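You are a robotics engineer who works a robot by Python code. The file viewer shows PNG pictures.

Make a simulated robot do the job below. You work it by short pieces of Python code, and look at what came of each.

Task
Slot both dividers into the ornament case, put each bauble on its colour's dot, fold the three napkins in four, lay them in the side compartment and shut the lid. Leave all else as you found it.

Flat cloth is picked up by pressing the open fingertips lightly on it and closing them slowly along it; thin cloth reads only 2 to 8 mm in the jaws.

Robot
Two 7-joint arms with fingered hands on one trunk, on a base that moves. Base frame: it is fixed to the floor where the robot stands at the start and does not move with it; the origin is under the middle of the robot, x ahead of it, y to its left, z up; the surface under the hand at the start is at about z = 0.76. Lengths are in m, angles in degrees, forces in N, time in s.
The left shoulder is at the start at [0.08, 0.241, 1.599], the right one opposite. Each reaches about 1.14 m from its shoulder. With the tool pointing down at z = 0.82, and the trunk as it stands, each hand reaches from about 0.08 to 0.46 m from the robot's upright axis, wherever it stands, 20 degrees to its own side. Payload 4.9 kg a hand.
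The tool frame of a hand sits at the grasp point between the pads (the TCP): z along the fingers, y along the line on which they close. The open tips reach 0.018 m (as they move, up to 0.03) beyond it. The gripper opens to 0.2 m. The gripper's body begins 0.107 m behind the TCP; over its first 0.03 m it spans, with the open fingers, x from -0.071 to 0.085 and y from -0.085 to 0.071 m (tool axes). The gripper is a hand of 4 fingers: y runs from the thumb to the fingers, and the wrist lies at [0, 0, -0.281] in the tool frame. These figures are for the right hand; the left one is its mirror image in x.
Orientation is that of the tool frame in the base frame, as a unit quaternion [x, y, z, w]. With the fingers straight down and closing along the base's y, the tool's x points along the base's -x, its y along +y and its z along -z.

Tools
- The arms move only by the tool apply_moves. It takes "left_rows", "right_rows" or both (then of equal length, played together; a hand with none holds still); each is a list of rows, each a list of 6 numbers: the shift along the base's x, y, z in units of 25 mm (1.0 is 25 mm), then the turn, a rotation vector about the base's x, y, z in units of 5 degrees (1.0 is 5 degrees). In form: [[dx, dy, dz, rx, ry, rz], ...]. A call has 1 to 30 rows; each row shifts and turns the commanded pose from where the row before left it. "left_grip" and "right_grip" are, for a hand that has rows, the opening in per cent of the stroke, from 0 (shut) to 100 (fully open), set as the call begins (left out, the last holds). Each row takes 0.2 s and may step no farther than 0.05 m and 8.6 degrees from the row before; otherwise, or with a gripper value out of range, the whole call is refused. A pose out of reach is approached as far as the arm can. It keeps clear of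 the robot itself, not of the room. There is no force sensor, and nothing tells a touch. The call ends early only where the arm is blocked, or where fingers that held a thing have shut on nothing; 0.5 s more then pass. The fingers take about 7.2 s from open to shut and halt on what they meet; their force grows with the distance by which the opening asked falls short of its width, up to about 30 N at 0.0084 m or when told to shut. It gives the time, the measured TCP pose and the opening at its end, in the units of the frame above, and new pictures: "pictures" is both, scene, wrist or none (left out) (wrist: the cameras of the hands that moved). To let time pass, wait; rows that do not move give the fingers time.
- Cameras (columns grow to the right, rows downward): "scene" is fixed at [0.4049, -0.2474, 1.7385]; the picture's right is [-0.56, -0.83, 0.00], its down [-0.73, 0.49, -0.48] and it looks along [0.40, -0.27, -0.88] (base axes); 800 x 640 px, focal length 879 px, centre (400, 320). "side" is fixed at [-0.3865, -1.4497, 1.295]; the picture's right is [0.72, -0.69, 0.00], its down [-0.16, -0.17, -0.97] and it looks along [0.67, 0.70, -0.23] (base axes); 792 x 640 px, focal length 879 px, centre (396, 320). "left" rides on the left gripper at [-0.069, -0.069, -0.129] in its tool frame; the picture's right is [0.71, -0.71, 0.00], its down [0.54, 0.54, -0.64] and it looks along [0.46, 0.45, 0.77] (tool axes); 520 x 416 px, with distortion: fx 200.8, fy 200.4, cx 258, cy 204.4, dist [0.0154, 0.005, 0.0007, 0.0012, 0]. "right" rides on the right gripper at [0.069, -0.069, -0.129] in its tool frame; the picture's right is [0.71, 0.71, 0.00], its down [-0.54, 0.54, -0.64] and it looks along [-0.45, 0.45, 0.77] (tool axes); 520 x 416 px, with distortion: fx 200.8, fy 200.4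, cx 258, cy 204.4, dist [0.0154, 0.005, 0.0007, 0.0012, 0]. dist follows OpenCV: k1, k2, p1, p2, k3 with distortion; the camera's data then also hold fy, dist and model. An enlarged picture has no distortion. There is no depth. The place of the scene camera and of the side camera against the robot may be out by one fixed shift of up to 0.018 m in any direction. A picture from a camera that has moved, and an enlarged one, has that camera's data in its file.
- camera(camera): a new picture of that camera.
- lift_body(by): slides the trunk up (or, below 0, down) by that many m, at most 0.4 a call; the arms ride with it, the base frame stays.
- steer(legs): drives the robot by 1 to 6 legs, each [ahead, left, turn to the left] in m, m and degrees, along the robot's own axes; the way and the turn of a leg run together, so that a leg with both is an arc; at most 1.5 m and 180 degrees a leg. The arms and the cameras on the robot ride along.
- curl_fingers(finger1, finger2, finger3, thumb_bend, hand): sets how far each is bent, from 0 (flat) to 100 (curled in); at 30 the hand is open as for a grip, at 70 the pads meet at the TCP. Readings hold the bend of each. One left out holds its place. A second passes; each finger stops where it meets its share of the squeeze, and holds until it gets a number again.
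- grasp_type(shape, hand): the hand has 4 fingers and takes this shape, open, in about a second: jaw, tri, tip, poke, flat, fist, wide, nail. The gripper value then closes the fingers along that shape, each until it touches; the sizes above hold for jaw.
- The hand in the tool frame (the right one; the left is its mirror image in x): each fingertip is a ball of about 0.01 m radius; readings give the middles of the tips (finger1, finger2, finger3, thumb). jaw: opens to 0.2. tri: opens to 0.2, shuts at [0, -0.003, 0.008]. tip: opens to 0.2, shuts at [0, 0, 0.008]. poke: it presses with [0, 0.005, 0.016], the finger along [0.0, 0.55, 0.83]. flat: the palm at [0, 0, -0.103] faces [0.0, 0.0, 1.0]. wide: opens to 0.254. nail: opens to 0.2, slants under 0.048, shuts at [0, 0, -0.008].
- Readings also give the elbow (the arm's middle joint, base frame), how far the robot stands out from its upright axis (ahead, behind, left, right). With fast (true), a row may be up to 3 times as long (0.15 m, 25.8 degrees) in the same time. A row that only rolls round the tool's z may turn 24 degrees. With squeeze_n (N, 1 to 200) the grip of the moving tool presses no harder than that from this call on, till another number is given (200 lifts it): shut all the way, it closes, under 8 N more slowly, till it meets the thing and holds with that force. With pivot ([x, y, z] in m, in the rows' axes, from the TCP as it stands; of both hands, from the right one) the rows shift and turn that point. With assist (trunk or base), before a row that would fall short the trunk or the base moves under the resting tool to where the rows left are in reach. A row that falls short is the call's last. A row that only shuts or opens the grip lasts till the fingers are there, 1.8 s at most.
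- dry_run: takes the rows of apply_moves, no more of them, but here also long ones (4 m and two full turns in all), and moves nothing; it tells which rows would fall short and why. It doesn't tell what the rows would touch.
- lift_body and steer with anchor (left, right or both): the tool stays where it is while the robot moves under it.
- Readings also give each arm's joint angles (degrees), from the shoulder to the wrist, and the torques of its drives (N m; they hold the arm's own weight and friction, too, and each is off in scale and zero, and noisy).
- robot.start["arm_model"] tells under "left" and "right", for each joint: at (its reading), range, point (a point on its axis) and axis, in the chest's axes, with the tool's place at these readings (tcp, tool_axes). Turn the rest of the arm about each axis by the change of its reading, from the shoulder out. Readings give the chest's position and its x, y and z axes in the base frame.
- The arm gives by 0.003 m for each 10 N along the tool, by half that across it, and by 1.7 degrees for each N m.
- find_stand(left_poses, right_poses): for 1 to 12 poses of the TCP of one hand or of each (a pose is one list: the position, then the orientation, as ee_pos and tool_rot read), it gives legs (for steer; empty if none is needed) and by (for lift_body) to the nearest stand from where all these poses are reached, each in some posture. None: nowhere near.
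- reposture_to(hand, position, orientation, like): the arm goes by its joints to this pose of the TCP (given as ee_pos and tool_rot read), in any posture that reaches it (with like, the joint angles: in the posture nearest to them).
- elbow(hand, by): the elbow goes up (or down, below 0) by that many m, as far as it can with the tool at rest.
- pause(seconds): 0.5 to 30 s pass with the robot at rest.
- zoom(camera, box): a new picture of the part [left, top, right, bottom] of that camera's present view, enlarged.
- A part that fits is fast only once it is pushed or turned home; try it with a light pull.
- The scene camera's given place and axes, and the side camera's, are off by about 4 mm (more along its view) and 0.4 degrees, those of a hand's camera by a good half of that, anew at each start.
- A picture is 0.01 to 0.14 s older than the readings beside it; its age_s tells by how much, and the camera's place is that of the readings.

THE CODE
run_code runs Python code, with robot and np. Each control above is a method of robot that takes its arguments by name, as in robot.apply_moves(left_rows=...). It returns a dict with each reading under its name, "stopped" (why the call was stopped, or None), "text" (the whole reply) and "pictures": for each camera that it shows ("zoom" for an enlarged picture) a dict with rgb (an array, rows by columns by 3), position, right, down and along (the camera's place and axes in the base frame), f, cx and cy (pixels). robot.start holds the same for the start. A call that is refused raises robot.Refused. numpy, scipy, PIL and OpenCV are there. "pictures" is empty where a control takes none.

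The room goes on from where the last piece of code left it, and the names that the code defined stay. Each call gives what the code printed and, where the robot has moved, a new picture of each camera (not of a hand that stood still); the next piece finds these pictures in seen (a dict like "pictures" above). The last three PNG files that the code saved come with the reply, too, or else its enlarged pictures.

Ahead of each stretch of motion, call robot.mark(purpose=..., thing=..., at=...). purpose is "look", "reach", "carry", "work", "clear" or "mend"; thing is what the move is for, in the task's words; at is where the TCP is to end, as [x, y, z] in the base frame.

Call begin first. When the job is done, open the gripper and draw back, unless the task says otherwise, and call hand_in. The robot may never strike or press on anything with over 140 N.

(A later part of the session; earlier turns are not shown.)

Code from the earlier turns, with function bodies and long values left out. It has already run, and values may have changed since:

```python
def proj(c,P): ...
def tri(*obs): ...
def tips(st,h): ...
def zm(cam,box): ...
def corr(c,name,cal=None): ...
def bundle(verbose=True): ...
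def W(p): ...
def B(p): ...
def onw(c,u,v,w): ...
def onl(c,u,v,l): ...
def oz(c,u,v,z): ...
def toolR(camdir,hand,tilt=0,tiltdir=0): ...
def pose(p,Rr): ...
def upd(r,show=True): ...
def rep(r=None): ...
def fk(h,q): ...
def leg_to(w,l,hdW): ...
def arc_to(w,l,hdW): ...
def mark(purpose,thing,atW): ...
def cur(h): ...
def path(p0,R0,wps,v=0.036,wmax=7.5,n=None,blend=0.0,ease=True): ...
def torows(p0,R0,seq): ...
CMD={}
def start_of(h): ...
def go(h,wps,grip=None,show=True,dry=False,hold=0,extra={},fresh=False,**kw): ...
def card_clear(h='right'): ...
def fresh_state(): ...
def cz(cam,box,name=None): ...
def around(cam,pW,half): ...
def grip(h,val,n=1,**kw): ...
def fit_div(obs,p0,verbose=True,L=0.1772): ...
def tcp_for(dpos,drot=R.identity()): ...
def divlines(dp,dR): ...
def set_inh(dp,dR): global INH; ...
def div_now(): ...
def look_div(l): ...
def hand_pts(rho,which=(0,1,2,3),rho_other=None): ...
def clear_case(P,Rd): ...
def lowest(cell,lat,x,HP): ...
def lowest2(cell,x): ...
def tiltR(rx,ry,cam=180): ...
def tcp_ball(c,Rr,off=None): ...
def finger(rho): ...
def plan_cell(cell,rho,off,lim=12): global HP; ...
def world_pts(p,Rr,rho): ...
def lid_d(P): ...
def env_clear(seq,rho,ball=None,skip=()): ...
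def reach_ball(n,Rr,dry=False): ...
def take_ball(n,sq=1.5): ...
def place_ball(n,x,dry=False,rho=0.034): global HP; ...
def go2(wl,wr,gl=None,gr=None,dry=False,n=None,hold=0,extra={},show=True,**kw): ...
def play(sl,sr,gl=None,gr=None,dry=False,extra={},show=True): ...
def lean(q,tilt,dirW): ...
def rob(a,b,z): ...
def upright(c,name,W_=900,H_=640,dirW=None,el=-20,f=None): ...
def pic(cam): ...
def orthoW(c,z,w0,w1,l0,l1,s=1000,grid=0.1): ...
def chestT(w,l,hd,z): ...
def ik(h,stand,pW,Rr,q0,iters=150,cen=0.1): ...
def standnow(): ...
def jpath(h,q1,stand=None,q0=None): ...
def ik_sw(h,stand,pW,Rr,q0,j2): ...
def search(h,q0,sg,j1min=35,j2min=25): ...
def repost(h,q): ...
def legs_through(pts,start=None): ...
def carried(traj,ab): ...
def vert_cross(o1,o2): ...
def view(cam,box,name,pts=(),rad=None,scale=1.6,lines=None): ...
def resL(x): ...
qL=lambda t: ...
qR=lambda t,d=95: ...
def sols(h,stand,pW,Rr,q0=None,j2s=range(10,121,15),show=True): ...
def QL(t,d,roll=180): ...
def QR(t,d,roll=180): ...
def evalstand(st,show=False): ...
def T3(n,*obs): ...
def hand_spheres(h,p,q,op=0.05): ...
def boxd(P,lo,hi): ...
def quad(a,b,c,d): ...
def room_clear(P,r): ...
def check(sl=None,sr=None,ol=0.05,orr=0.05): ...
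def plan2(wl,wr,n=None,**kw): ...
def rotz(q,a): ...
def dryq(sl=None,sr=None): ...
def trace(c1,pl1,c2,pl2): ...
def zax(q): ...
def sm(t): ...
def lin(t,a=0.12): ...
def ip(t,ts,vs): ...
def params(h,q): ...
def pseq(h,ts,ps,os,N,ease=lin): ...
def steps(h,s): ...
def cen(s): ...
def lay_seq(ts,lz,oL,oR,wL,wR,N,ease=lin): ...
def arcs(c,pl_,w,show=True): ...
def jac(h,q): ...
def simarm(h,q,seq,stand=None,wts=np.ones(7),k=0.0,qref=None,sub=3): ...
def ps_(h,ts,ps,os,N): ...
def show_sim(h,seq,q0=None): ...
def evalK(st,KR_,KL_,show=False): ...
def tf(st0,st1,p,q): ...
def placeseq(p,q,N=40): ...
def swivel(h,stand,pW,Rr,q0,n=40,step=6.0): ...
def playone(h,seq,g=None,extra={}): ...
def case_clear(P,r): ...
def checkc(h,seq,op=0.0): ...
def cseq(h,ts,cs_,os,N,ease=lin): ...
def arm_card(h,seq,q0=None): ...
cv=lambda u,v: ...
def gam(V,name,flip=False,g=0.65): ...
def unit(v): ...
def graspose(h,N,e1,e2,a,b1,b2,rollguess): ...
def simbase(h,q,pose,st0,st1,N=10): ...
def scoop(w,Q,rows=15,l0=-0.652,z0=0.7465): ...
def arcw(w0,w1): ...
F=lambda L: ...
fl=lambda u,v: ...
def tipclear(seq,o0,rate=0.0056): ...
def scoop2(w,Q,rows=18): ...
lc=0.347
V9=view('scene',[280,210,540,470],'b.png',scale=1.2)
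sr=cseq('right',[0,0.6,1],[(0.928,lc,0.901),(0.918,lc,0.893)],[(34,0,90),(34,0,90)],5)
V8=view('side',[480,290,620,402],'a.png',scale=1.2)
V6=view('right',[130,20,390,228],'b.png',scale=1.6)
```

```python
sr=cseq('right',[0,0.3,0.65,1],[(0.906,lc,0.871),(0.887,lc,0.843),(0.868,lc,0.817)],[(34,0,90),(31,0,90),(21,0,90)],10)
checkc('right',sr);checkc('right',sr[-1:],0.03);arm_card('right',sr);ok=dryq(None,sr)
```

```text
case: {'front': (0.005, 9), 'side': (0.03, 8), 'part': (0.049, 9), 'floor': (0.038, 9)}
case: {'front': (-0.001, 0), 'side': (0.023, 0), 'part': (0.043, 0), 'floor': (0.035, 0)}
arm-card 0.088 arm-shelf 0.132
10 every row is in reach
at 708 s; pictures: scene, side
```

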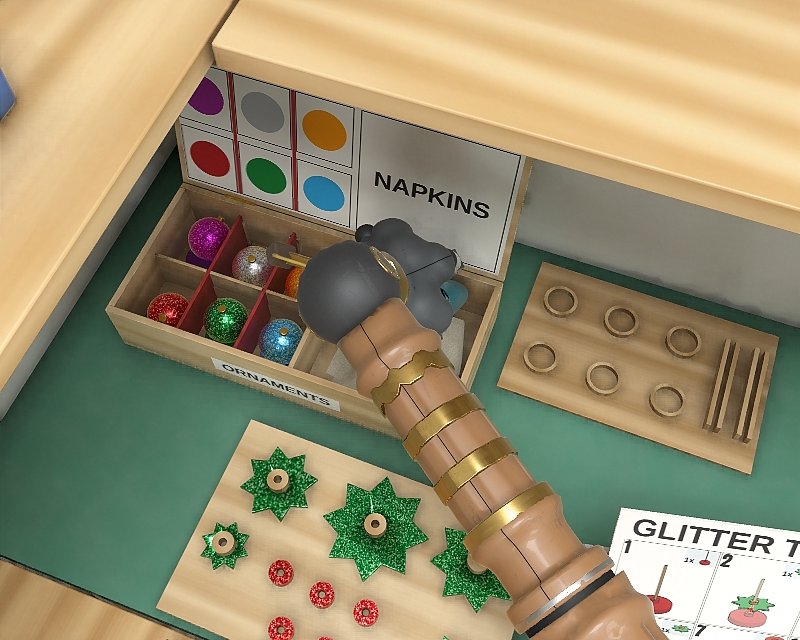

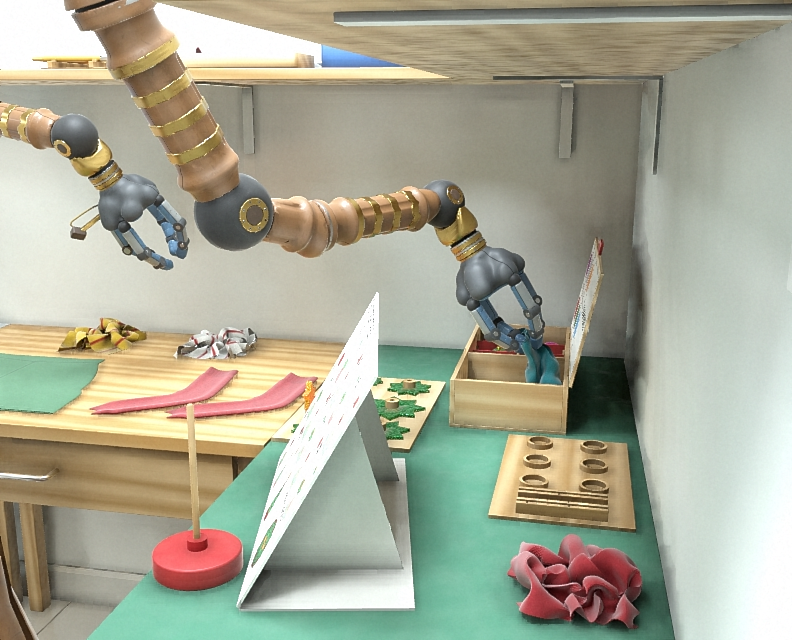

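```python
sr=cseq('right',[0,0.3,0.65,1],[(0.906,lc,0.871),(0.889,lc,0.843),(0.872,lc,0.818)],[(34,0,90),(31,0,90),(21,0,90)],10)
checkc('right',sr);checkc('right',sr[-1:],0.03)
playone('right',sr)
V8=view('side',[440,290,600,418],'a.png',scale=1.2);gam(V8,'a.png')
V6=view('right',[130,20,390,228],'b.png',scale=1.6);gam(V6,'b.png')
```

```text
case: {'front': (0.009, 9), 'side': (0.03, 9), 'part': (0.049, 9), 'floor': (0.039, 9)}
case: {'front': (0.003, 0), 'side': (0.024, 0), 'part': (0.043, 0), 'floor': (0.036, 0)}
ok t 710.7 right tcp [0.8697 0.3462 0.8254] err mm [ 0.5 -0.8 -0.1] grip 0.0145 elbow [0.519 0.018 1.156] q [7.5, 25.5, 3.3, 61.1, -18.5, -74.0, 100.4] chest 1.5418
at 711 s; pictures: scene, right, side, a.png, b.png
```

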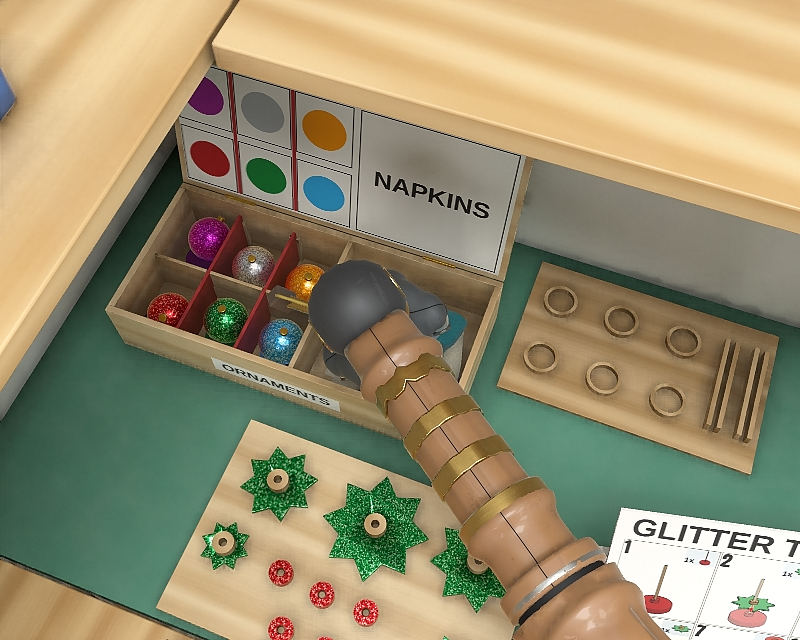

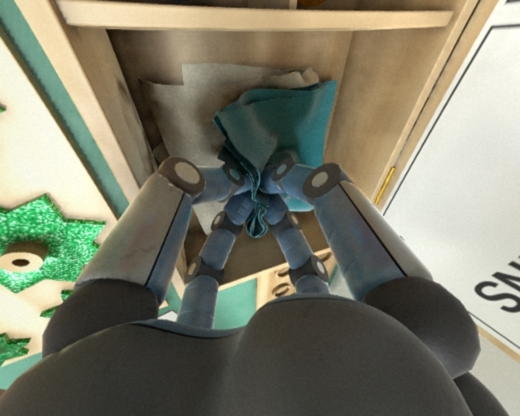

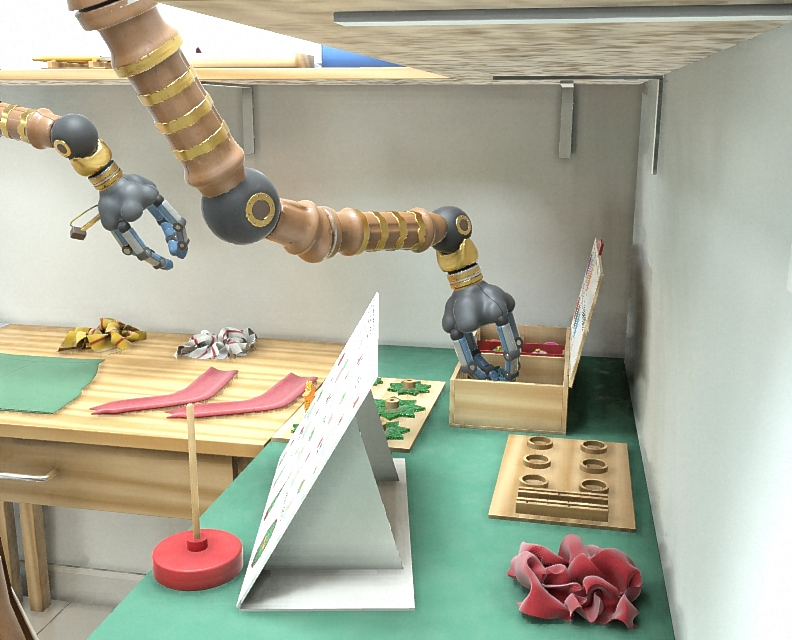

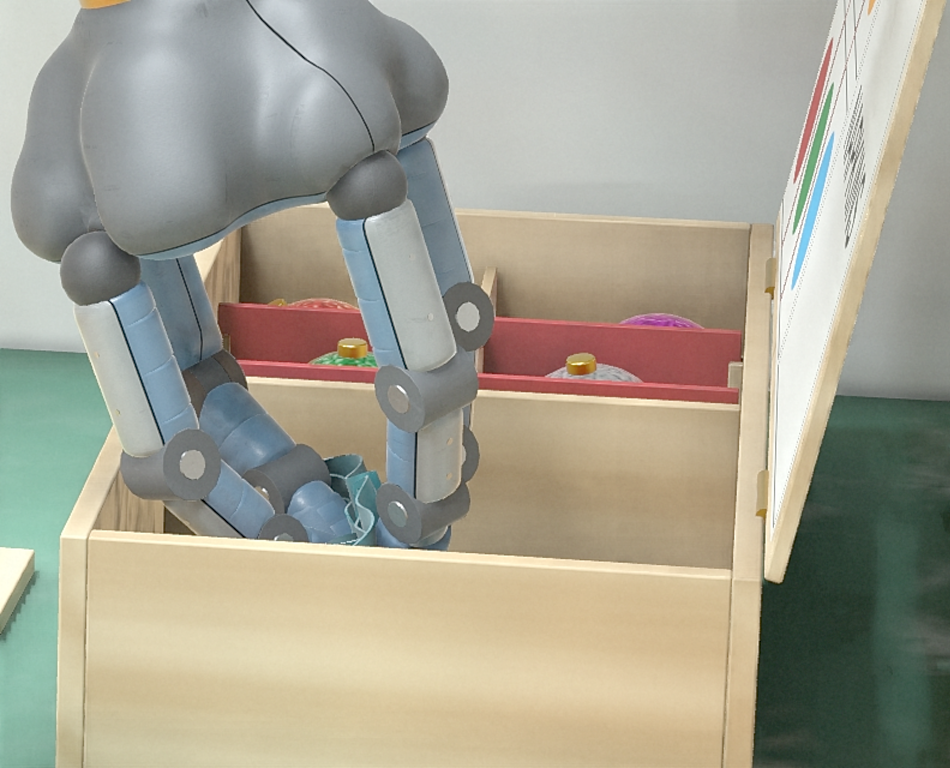

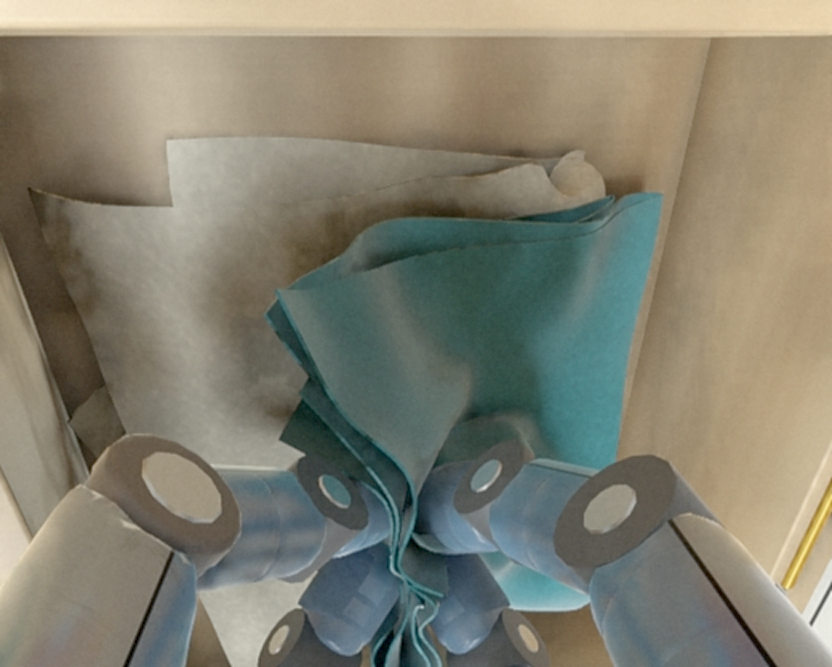

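```python
sr=cseq('right',[0,0.25,0.42,0.6,0.78,1],[(0.872,lc,0.820),(0.865,lc,0.838),(0.849,lc,0.868),(0.825,lc,0.907),(0.775,lc,0.97)],[(20,0,90),(20,0,90),(22,0,90),(26,0,90),(34,6,90)],16)
ops=np.minimum(0.03,0.006*np.arange(1,17))
checkc('right',sr,ops);print(steps('right',sr))
mark('clear','blue napkin',sr[-1][0])
playone('right',sr,g=15)
V9=view('scene',[280,210,540,470],'a.png',scale=1.2);gam(V9,'a.png')
V6=view('right',[200,60,400,220],'b.png',scale=1.6);gam(V6,'b.png')
```

```text
case: {'front': (0.005, 4), 'side': (0.025, 4), 'part': (0.044, 4), 'floor': (0.038, 1)}
(np.float64(0.026), np.float64(3.4))
ok t 714.6 right tcp [0.7704 0.3465 0.976 ] err mm [-0.2 -0.1 -0.6] grip 0.0295 elbow [ 0.45  -0.044  1.116] q [1.2, 13.1, -4.5, 95.9, -27.9, -90.2, 100.2] chest 1.542
at 715 s; pictures: scene, right, side, a.png, b.png
```

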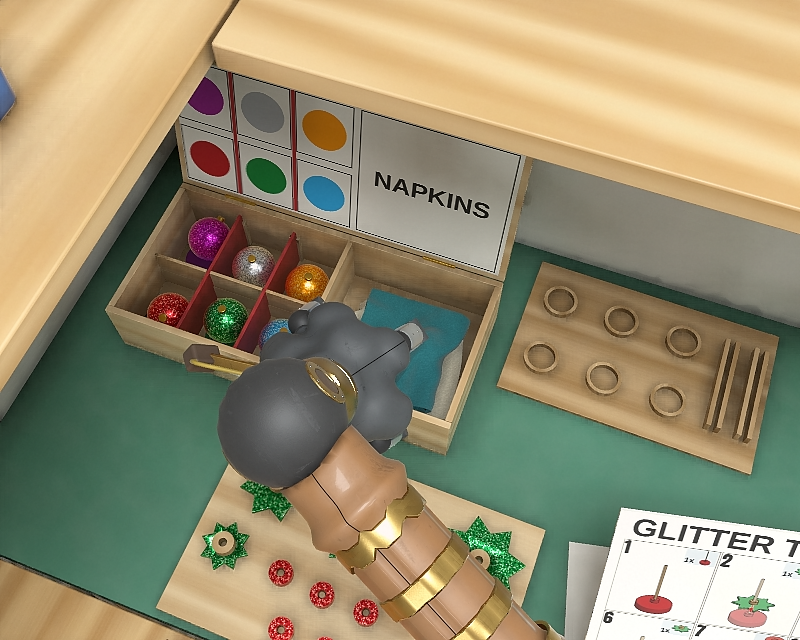

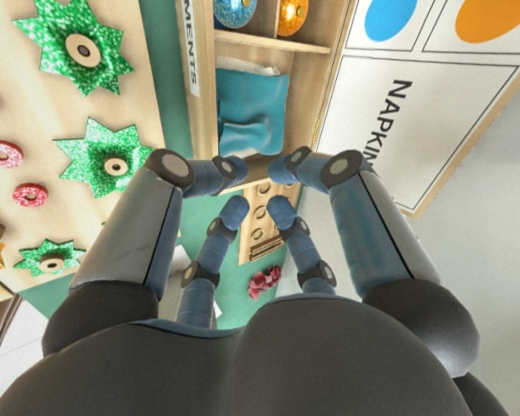

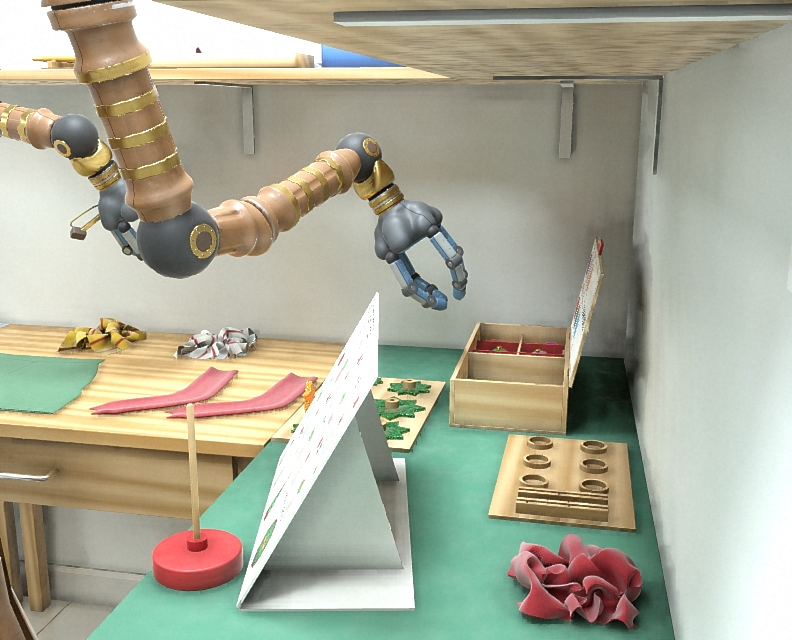

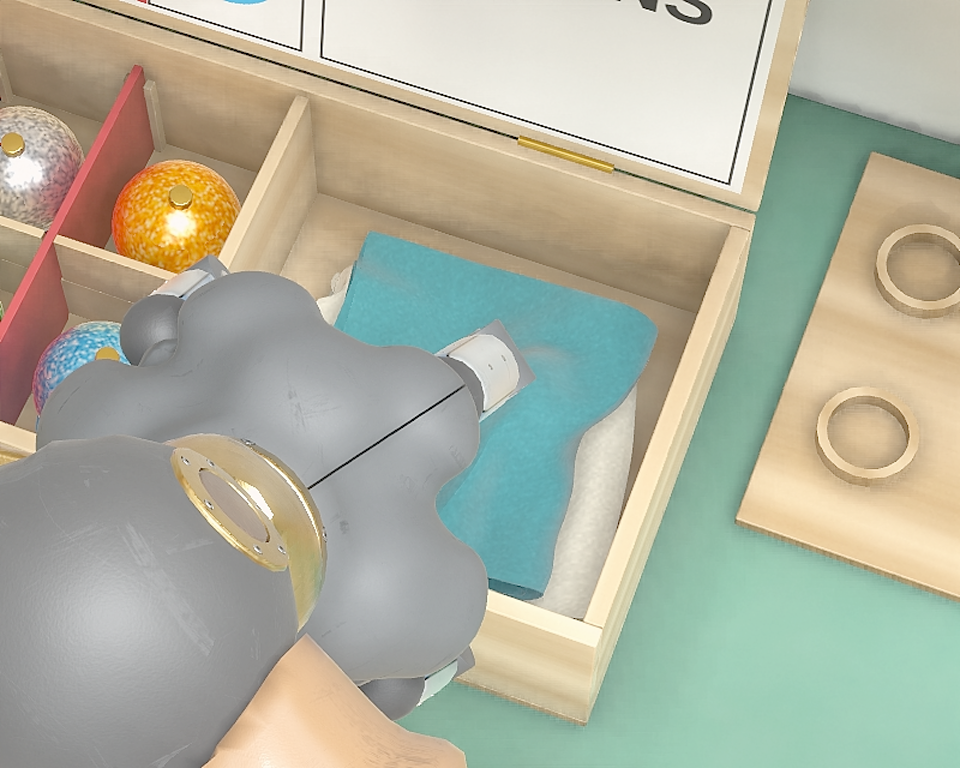

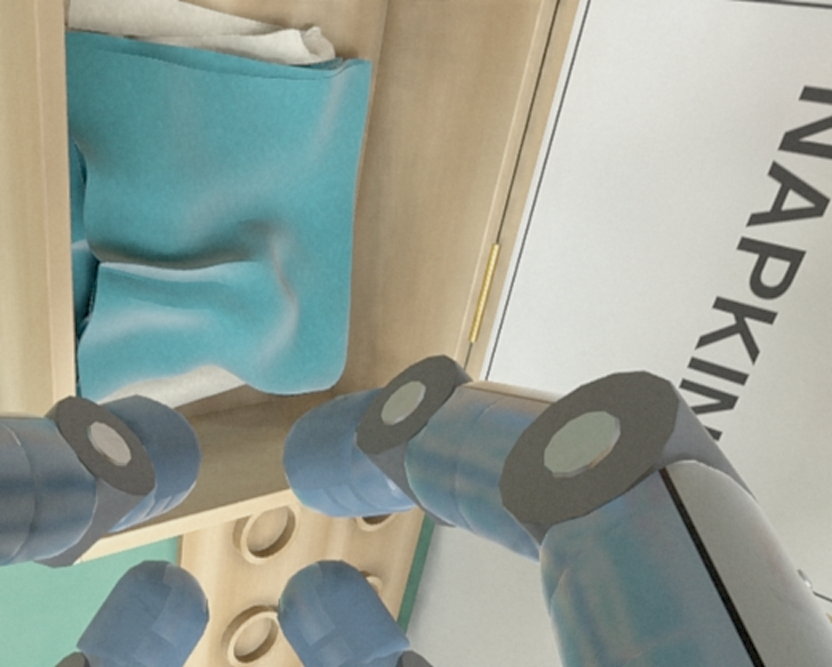

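```python
sr=pseq('right',[0,1],[start_of('right')[0],(0.66,0.27,1.10)],[params('right',start_of('right')[1]),(50,32,90)],8)
print(steps('right',sr));arm_card('right',sr);checkc('right',sr,0.03);ok=dryq(None,sr)
if ok:
    mark('clear','blue napkin',sr[-1][0])
    playone('right',sr)
    V9=view('scene',[300,240,520,440],'a.png',scale=1.2);gam(V9,'a.png')
    Vs=view('side',[495,515,655,640],'b.png',scale=1.3);gam(Vs,'b.png',g=0.7)
```

```text
(np.float64(0.026), np.float64(4.3))
arm-card 0.172 arm-shelf 0.088
case: {}
8 every row is in reach
ok t 717.1 right tcp [0.6597 0.2692 1.0999] err mm [-0.3 -0.8 -0.1] grip 0.0295 elbow [ 0.365 -0.2    1.095] q [-2.0, -9.9, -8.4, 132.3, -31.8, -81.4, 78.5] chest 1.542
at 717 s; pictures: scene, right, side, a.png, b.png
```

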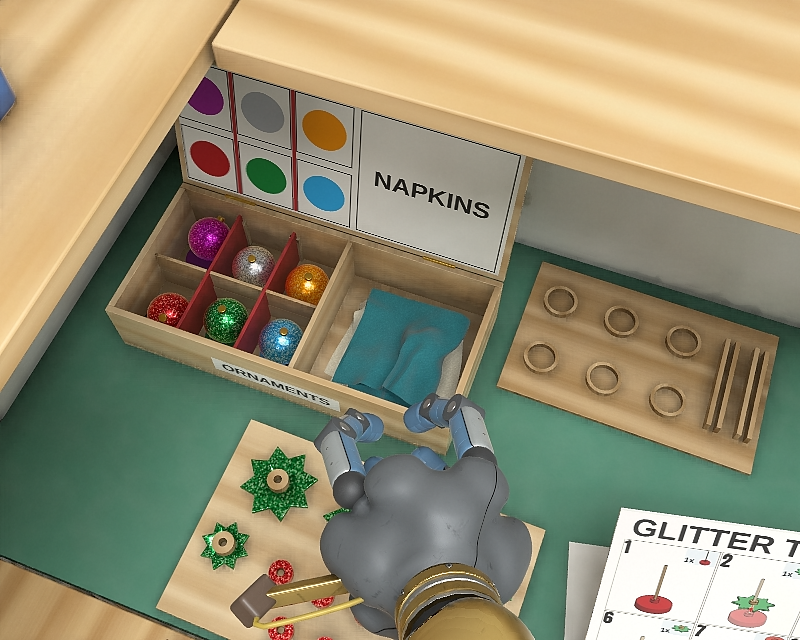

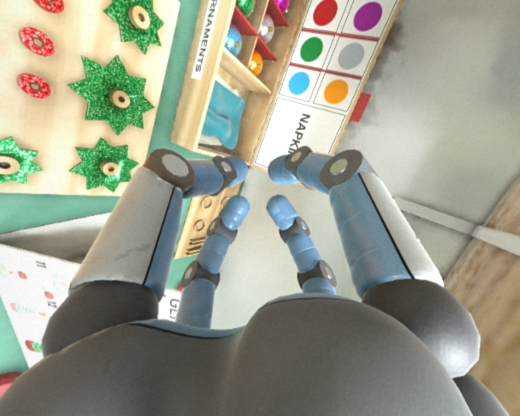

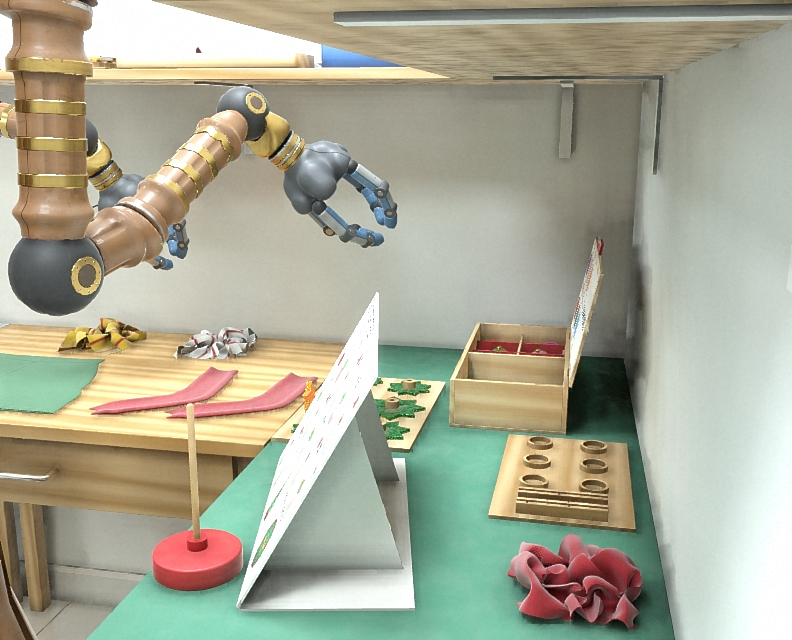

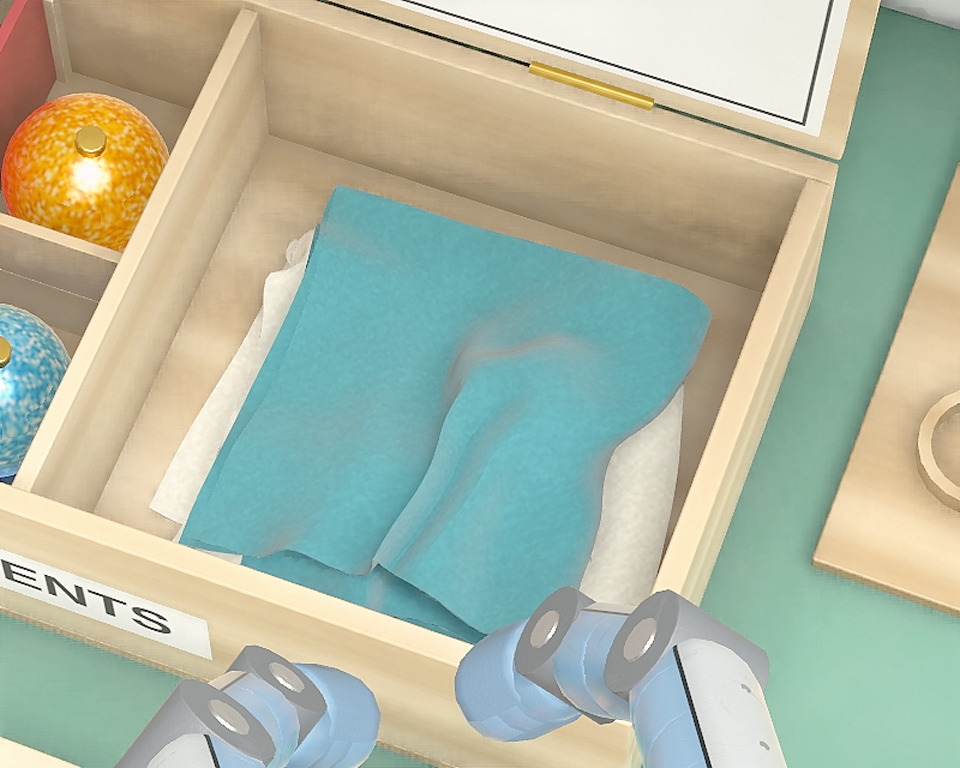

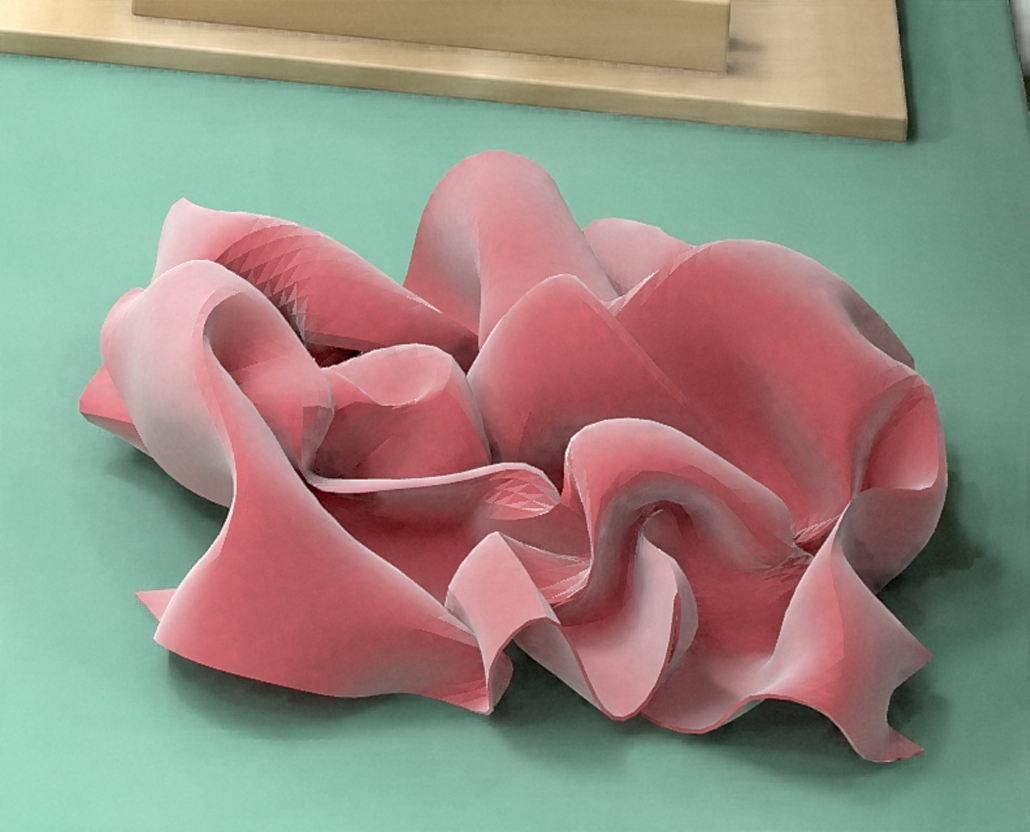

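```python
for n,uv,z in[('near-left corner',(137,595),0.764),('flap tip',(155,640),0.772),('flap base',(490,712),0.763),('near-right corner',(922,750),0.765),('left loop',(205,300),0.805),('far-left',(82,410),0.765)]:
    print(n,oz(Vs,*uv,z).round(3))
legs,traj=legs_through([(0.07,-0.47,57),(0.14,-0.76,54),(0.28,-0.85,52)])
st0=standnow()
for t in traj[1::2]:
    o=[]
    for h in('left','right'):
        p,q=cur(h);p2,q2=tf(st0,(t[0],t[1],t[2],st0[3]),p,q)
        S=hand_spheres(h,p2,q2,0.03);c=room_clear(*S)
        o.append((p2.round(3).tolist(),{k:round(float(v),3) for k,v in c.items() if v<0.1}))
    print(t.round(2),round(np.hypot(t[0]-0.535,t[1]+0.58),3),o)
t=traj[-1]
for h in('left','right'):
    p,q=cur(h);p2,q2=tf(st0,(t[0],t[1],t[2],1.393),p,q);print(h,p2.round(3),np.round(params(h,q2)),{k:round(float(v),3) for k,v in room_clear(*hand_spheres(h,p2,q2,0.03)).items()})
```

```text
near-left corner [ 0.937 -0.278  0.764]
flap tip [ 0.941 -0.304  0.772]
flap base [ 0.996 -0.3    0.763]
near-right corner [ 1.064 -0.3    0.765]
left loop [ 0.946 -0.25   0.805]
far-left [ 0.924 -0.22   0.765]
[ 0.13 -0.2  61.51] 0.558 [([0.199, 0.376, 1.007], {}), ([0.657, 0.191, 1.1], {'card': 0.089})]
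[ 0.11 -0.27 60.38] 0.524 [([0.199, 0.306, 1.007], {}), ([0.652, 0.112, 1.1], {'card': 0.062})]
[ 0.1  -0.34 59.25] 0.498 [([0.196, 0.237, 1.007], {}), ([0.646, 0.034, 1.1], {'card': 0.077})]
[ 0.09 -0.4  58.13] 0.483 [([0.193, 0.167, 1.007], {}), ([0.638, -0.045, 1.1], {'card': 0.097})]
[ 0.07 -0.47 57.  ] 0.478 [([0.188, 0.098, 1.007], {}), ([0.629, -0.123, 1.1], {})]
[ 0.09 -0.53 56.4 ] 0.453 [([0.209, 0.039, 1.007], {}), ([0.648, -0.187, 1.1], {})]
[ 0.1  -0.59 55.8 ] 0.435 [([0.23, -0.02, 1.007], {}), ([0.666, -0.25, 1.1], {})]
[ 0.11 -0.64 55.2 ] 0.426 [([0.249, -0.08, 1.007], {}), ([0.684, -0.314, 1.1], {})]
[ 0.13 -0.7  54.6 ] 0.426 [([0.269, -0.139, 1.007], {}), ([0.7, -0.378, 1.1], {})]
[ 0.14 -0.76 54.  ] 0.434 [([0.287, -0.199, 1.007], {}), ([0.717, -0.443, 1.1], {})]
[ 0.17 -0.78 53.6 ] 0.417 [([0.32, -0.218, 1.007], {}), ([0.747, -0.464, 1.1], {'shelf': 0.087})]
[ 0.2 -0.8 53.2] 0.401 [([0.352, -0.237, 1.007], {}), ([0.777, -0.486, 1.1], {'shelf': 0.071})]
[ 0.22 -0.81 52.8 ] 0.389 [([0.384, -0.256, 1.007], {}), ([0.807, -0.508, 1.1], {'shelf': 0.061})]
[ 0.25 -0.83 52.4 ] 0.378 [([0.415, -0.275, 1.007], {}), ([0.837, -0.531, 1.1], {'shelf': 0.056})]
[ 0.28 -0.85 52.  ] 0.371 [([0.447, -0.295, 1.007], {'peg': 0.089}), ([0.867, -0.553, 1.1], {'shelf': 0.035})]
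left [ 0.447 -0.295  0.858] [ 35.  34. 180.] {'table': 0.09, 'shelf': 0.434, 'wall': 0.612, 'card': 0.174, 'peg': 0.075}
right [ 0.867 -0.553  0.951] [50. 21. 90.] {'table': 0.161, 'shelf': 0.153, 'wall': 0.205, 'card': 0.157, 'peg': 0.262}
at 717 s; pictures: none, as the robot has not moved
```

```python
legs,traj=legs_through([(0.07,-0.47,57),(0.13,-0.76,54),(0.265,-0.86,52)])
mark('reach','red napkin',(0.85,-0.563,0.951))
r=upd(robot.steer(legs=legs),False);print(r['stopped']);CMD.clear()
if not r['stopped']:
    r=upd(robot.lift_body(by=-0.149),False);print(r['stopped']);CMD.clear()
rep()
R_=pic('right');u=proj(R_,B(np.array([0.99,-0.24,0.78]))).ravel();print(u)
V9=view('scene',[300,240,520,440],'a.png',scale=1.2);gam(V9,'a.png')
```

```text
None
None
t 724.9 base W [ 0.26  -0.858] hd 51.6 chest z 1.3929
left tcp [ 0.4345 -0.3043  0.8585] grip 0.0278 elbow [-0.09  -0.302  1.194] q [74.4, 67.0, -129.8, 131.3, 14.6, -60.0, 17.9]
right tcp [ 0.8527 -0.5659  0.9512] grip 0.0295 elbow [ 0.473 -0.97   0.945] q [-1.9, -9.9, -8.5, 132.3, -31.8, -81.4, 78.4]
[ 282.1395 -179.743 ]
at 725 s; pictures: scene, right, left, side, a.png
```

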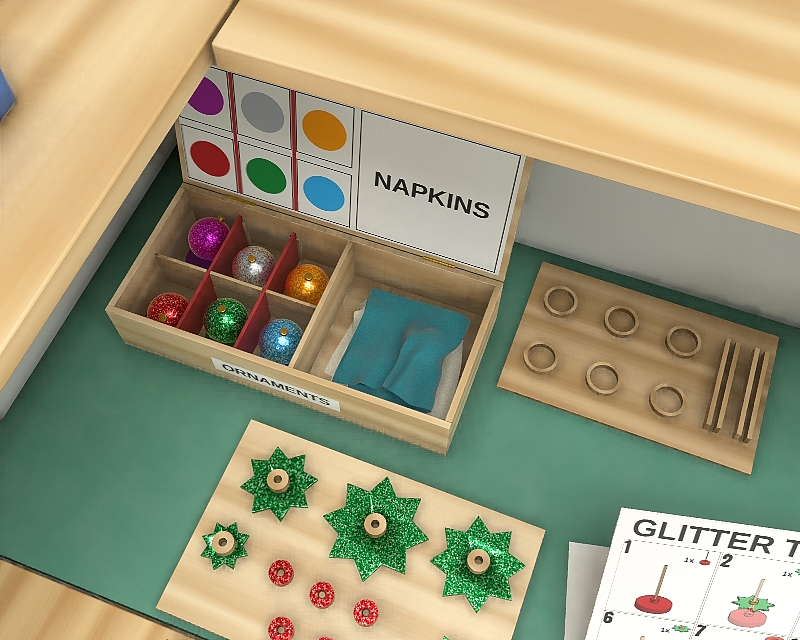

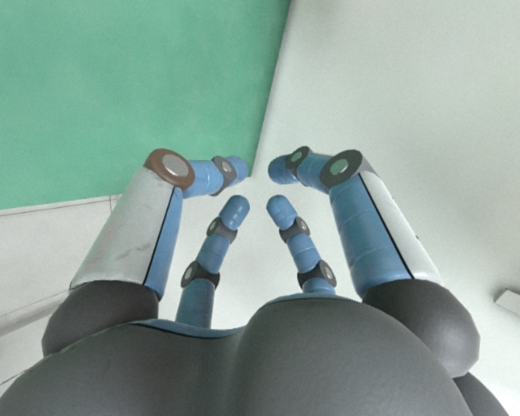

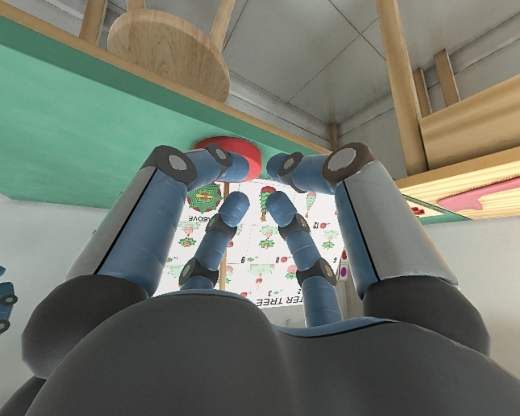

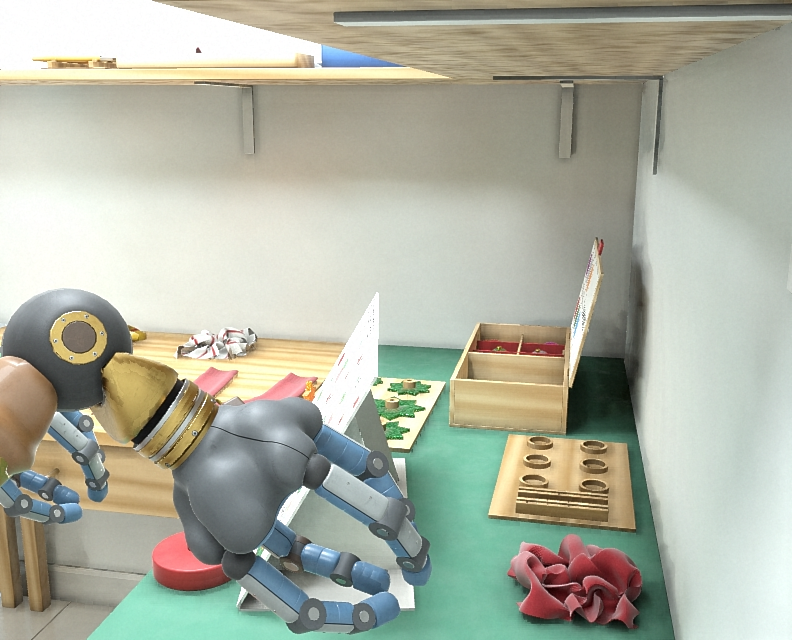

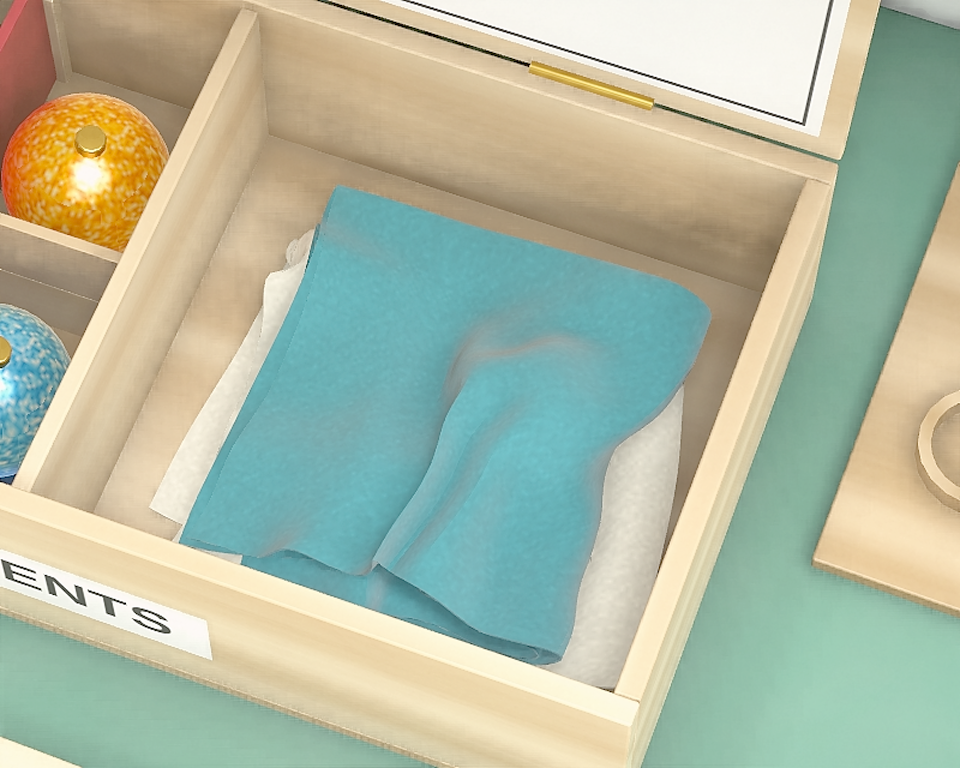

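```python
sr=pseq('right',[0,0.5,1],[start_of('right')[0],(0.90,-0.49,0.915),(0.94,-0.39,0.86)],[params('right',start_of('right')[1]),(42,52,112),(32,84,135)],16)
print(steps('right',sr));check(None,sr,0.03,0.06);arm_card('right',sr);ok=dryq(None,sr)
s3=pseq('right',[0,1],[sr[-1][0],(0.95,-0.28,0.785)],[(32,84,135),(25,84,135)],6)
check(None,s3,0.03,0.06);show_sim('right',sr+s3)
```

```text
(np.float64(0.018), np.float64(7.7))
clear: {'Rtable': (0.061, 15)}
arm-card 0.208 arm-shelf 0.135
16 every row is in reach
clear: {'Rtable': (-0.01, 5), 'Rwall': (0.073, 5), 'Rcard': (0.044, 4)}
right end [  2.  34.  -3.  60.  15. -73. -33.] elbow [ 0.68 -0.72  1.05] min margin [ 99.  56. 139.  15. 134.  29.  96.] J2 range -10.0 34.0
at 725 s; pictures: scene, side
```

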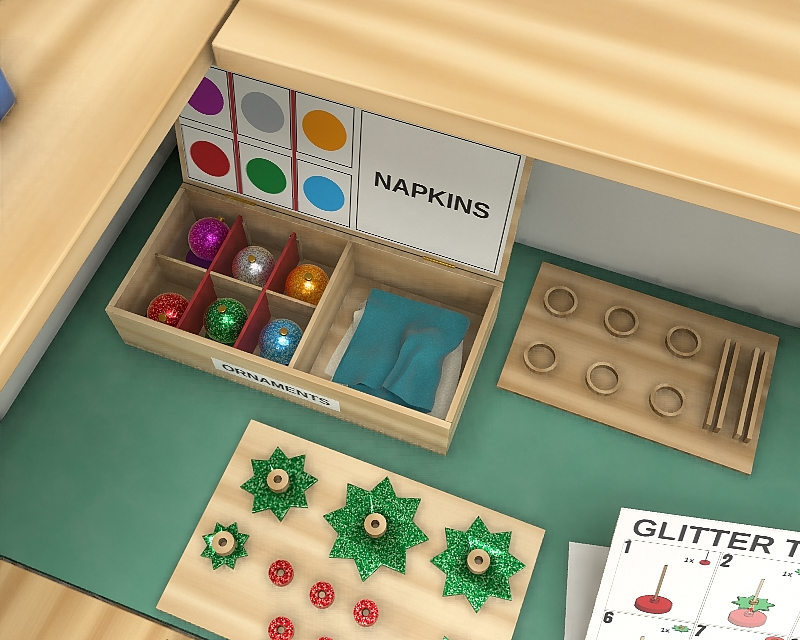

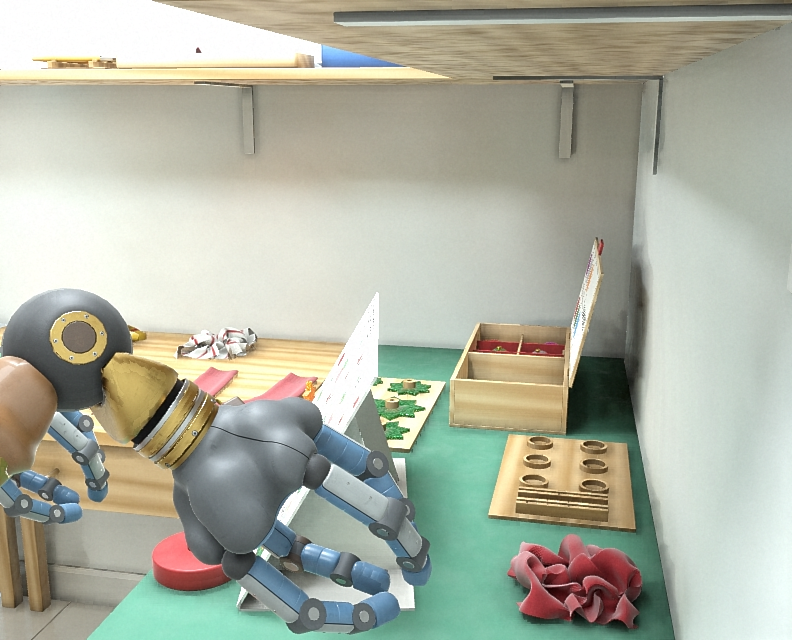

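```python
mark('reach','red napkin',(0.95,-0.28,0.79))
playone('right',sr,g=30)
R_=pic('right');u=proj(R_,B(np.array([0.975,-0.26,0.78]))).ravel();print(u)
Vr=view('right',[int(u[0]-85),int(u[1]-68),int(u[0]+85),int(u[1]+68)],'a.png',scale=1.8);gam(Vr,'a.png')
Ur=upright(Vr,'b.png',f=Vr['f']*0.9)
```

```text
ok t 728.7 right tcp [ 0.9403 -0.3904  0.8593] err mm [ 0.3 -0.4 -0.7] grip 0.059 elbow [ 0.633 -0.815  0.984] q [7.7, 19.1, 0.8, 92.7, 20.3, -86.5, -37.3] chest 1.3929
[280.6363 173.9023]
at 729 s; pictures: scene, right, side, a.png, b.png
```

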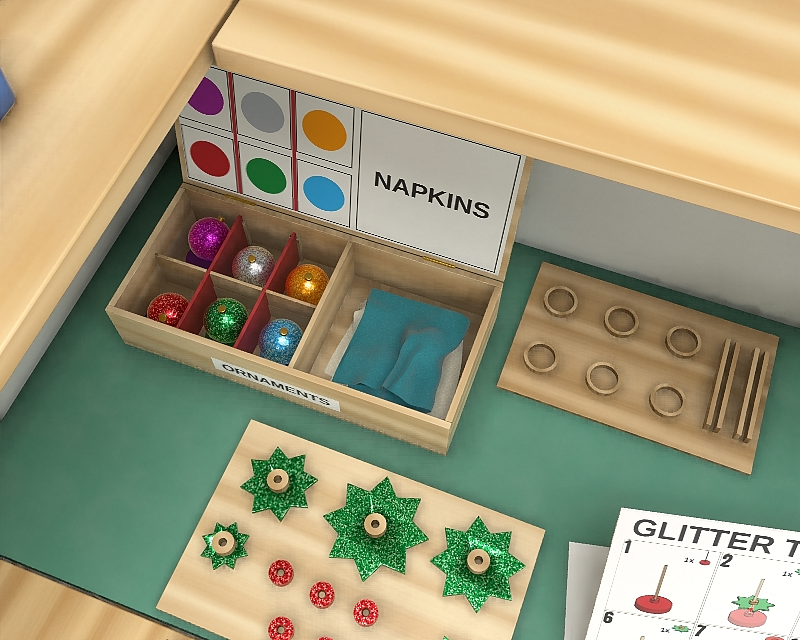

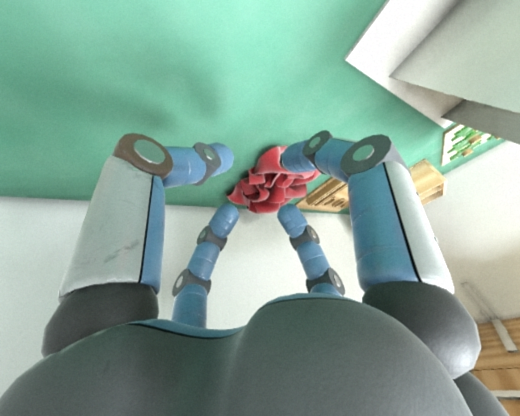

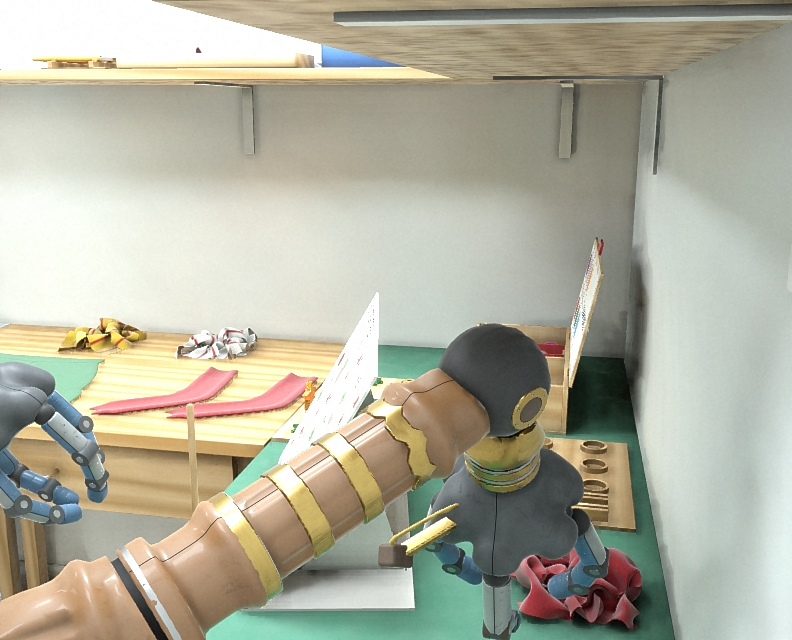

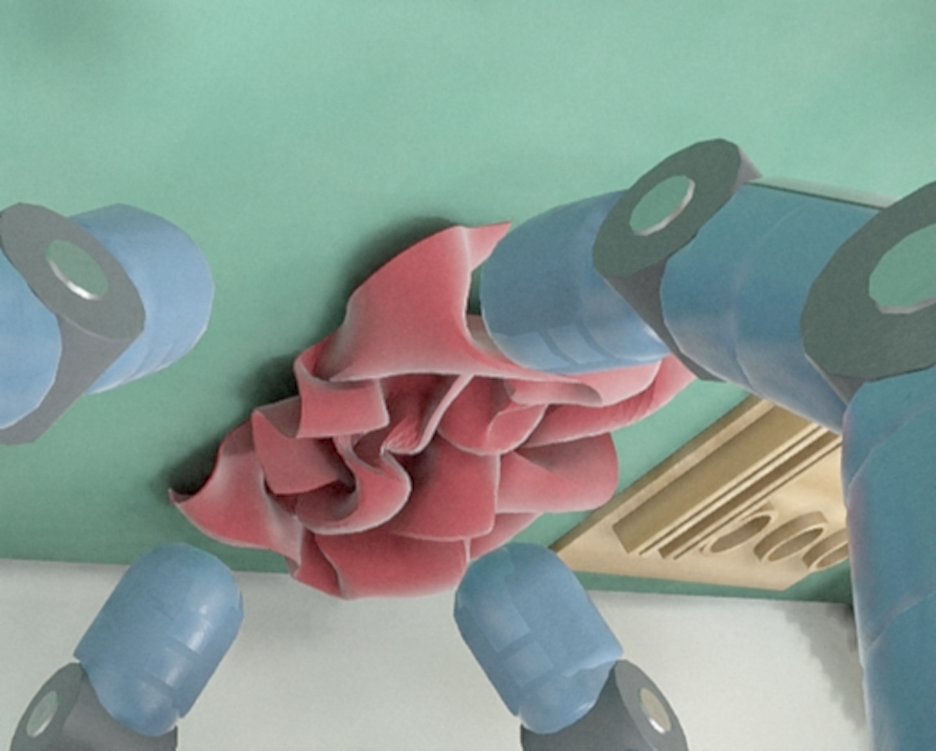

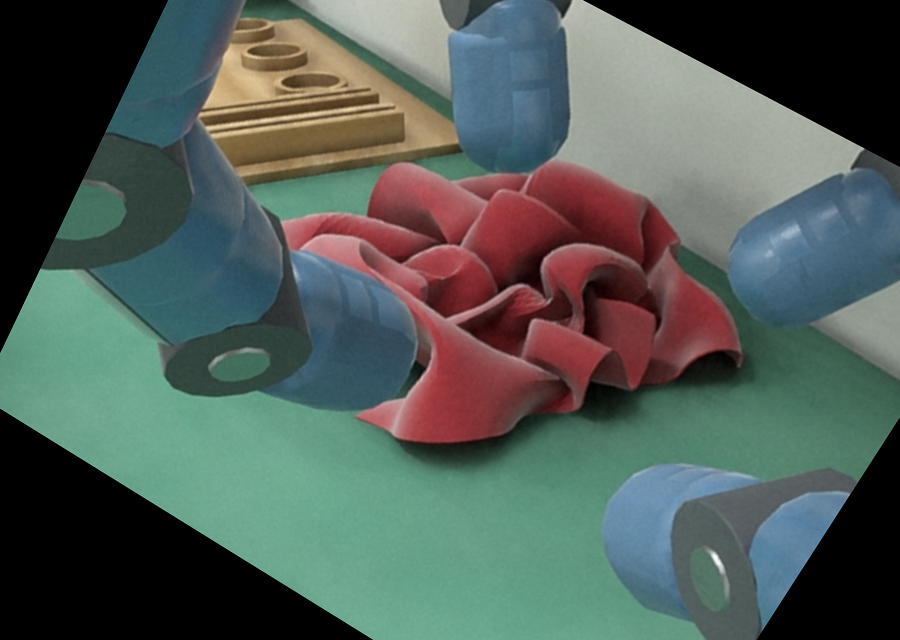

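```python
cN=T3('corner',(Vs,137,595),(Vr,510,222))
T3('bend',(Vs,155,640),(Vr,455,226))
T3('base',(Vs,490,712),(Vr,300,352))
T3('near-right',(Vs,922,750),(Vr,170,490))
print('near hem');trace(Vs,[(200,662),(270,686),(340,696),(420,694)],Vr,[(452,227),(400,252),(360,285),(342,325),(305,352)])
print('left edge');trace(Vs,[(180,590),(215,545),(233,490),(225,420),(205,340)],Vr,[(470,232),(470,275),(466,320),(475,345),(520,368),(590,385),(598,400)])
print('ridge');trace(Vs,[(320,500),(380,555),(440,605)],Vr,[(500,375),(470,375),(400,373),(335,380)])
```

```text
corner [ 0.937  -0.2765  0.7628] [0.3 0.3] d from L 0.512 R 0.149
bend [ 0.9412 -0.2993  0.7687] [0.3 0.3] d from L 0.515 R 0.129
base [ 0.9958 -0.3014  0.763 ] [0.8 0.8] d from L 0.569 R 0.142
near-right [ 1.0646 -0.2952  0.7595] [2.1 2.1] d from L 0.638 R 0.186
near hem
(200, 662) [ 0.9496 -0.324   0.781 ] 0.0
(270, 686) [ 0.9606 -0.3136  0.7717] 0.0
(340, 696) [ 0.9718 -0.3054  0.7662] 0.0
(420, 694) [ 0.9845 -0.3104  0.7713] 0.0
left edge
(180, 590) [ 0.9448 -0.2938  0.7753] 0.1
(215, 545) [ 0.9503 -0.2958  0.7855] 0.1
(233, 490) [ 0.9529 -0.2956  0.7958] 0.1
(225, 420) [ 0.9507 -0.2839  0.8018] 0.0
(205, 340) [ 0.9463 -0.2661  0.8062] 0.0
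ridge
(320, 500) [ 0.9669 -0.2876  0.791 ] 0.0
(380, 555) [ 0.9771 -0.2876  0.782 ] 0.0
(440, 605) [ 0.9873 -0.2887  0.7748] 0.0
at 729 s; pictures: none, as the robot has not moved
```

```python
sr=cseq('right',[0,0.45,0.72,1],[(0.953,-0.322,0.84),(0.956,-0.299,0.812),(0.956,-0.294,0.779)],[(20,88,162),(12,90,176),(10,90,180)],13)
print(steps('right',sr));c=check(None,sr,0.03,0.034);arm_card('right',sr);ok=dryq(None,sr)
if ok and min(v[0] for v in c.values())>0.002:
    playone('right',sr,g=17)
    Vr=view('right',[175,105,345,241],'a.png',scale=1.8);gam(Vr,'a.png',flip=True)
    Vs2=view('side',[495,515,655,640],'b.png',scale=1.3);gam(Vs2,'b.png',g=0.7)
```

```text
(np.float64(0.014), np.float64(6.7))
clear: {'Rtable': (0.005, 12), 'Rwall': (0.064, 12), 'Rcard': (0.064, 12)}
arm-card 0.1 arm-shelf 0.108
13 every row is in reach
ok t 731.6 right tcp [ 0.9562 -0.2957  0.7859] err mm [ 0.2 -0.3 -1. ] grip 0.035 elbow [ 0.724 -0.693  1.096] q [5.3, 43.5, -14.4, 48.9, 15.3, -82.8, -78.2] chest 1.3929
at 732 s; pictures: scene, right, side, a.png, b.png
```

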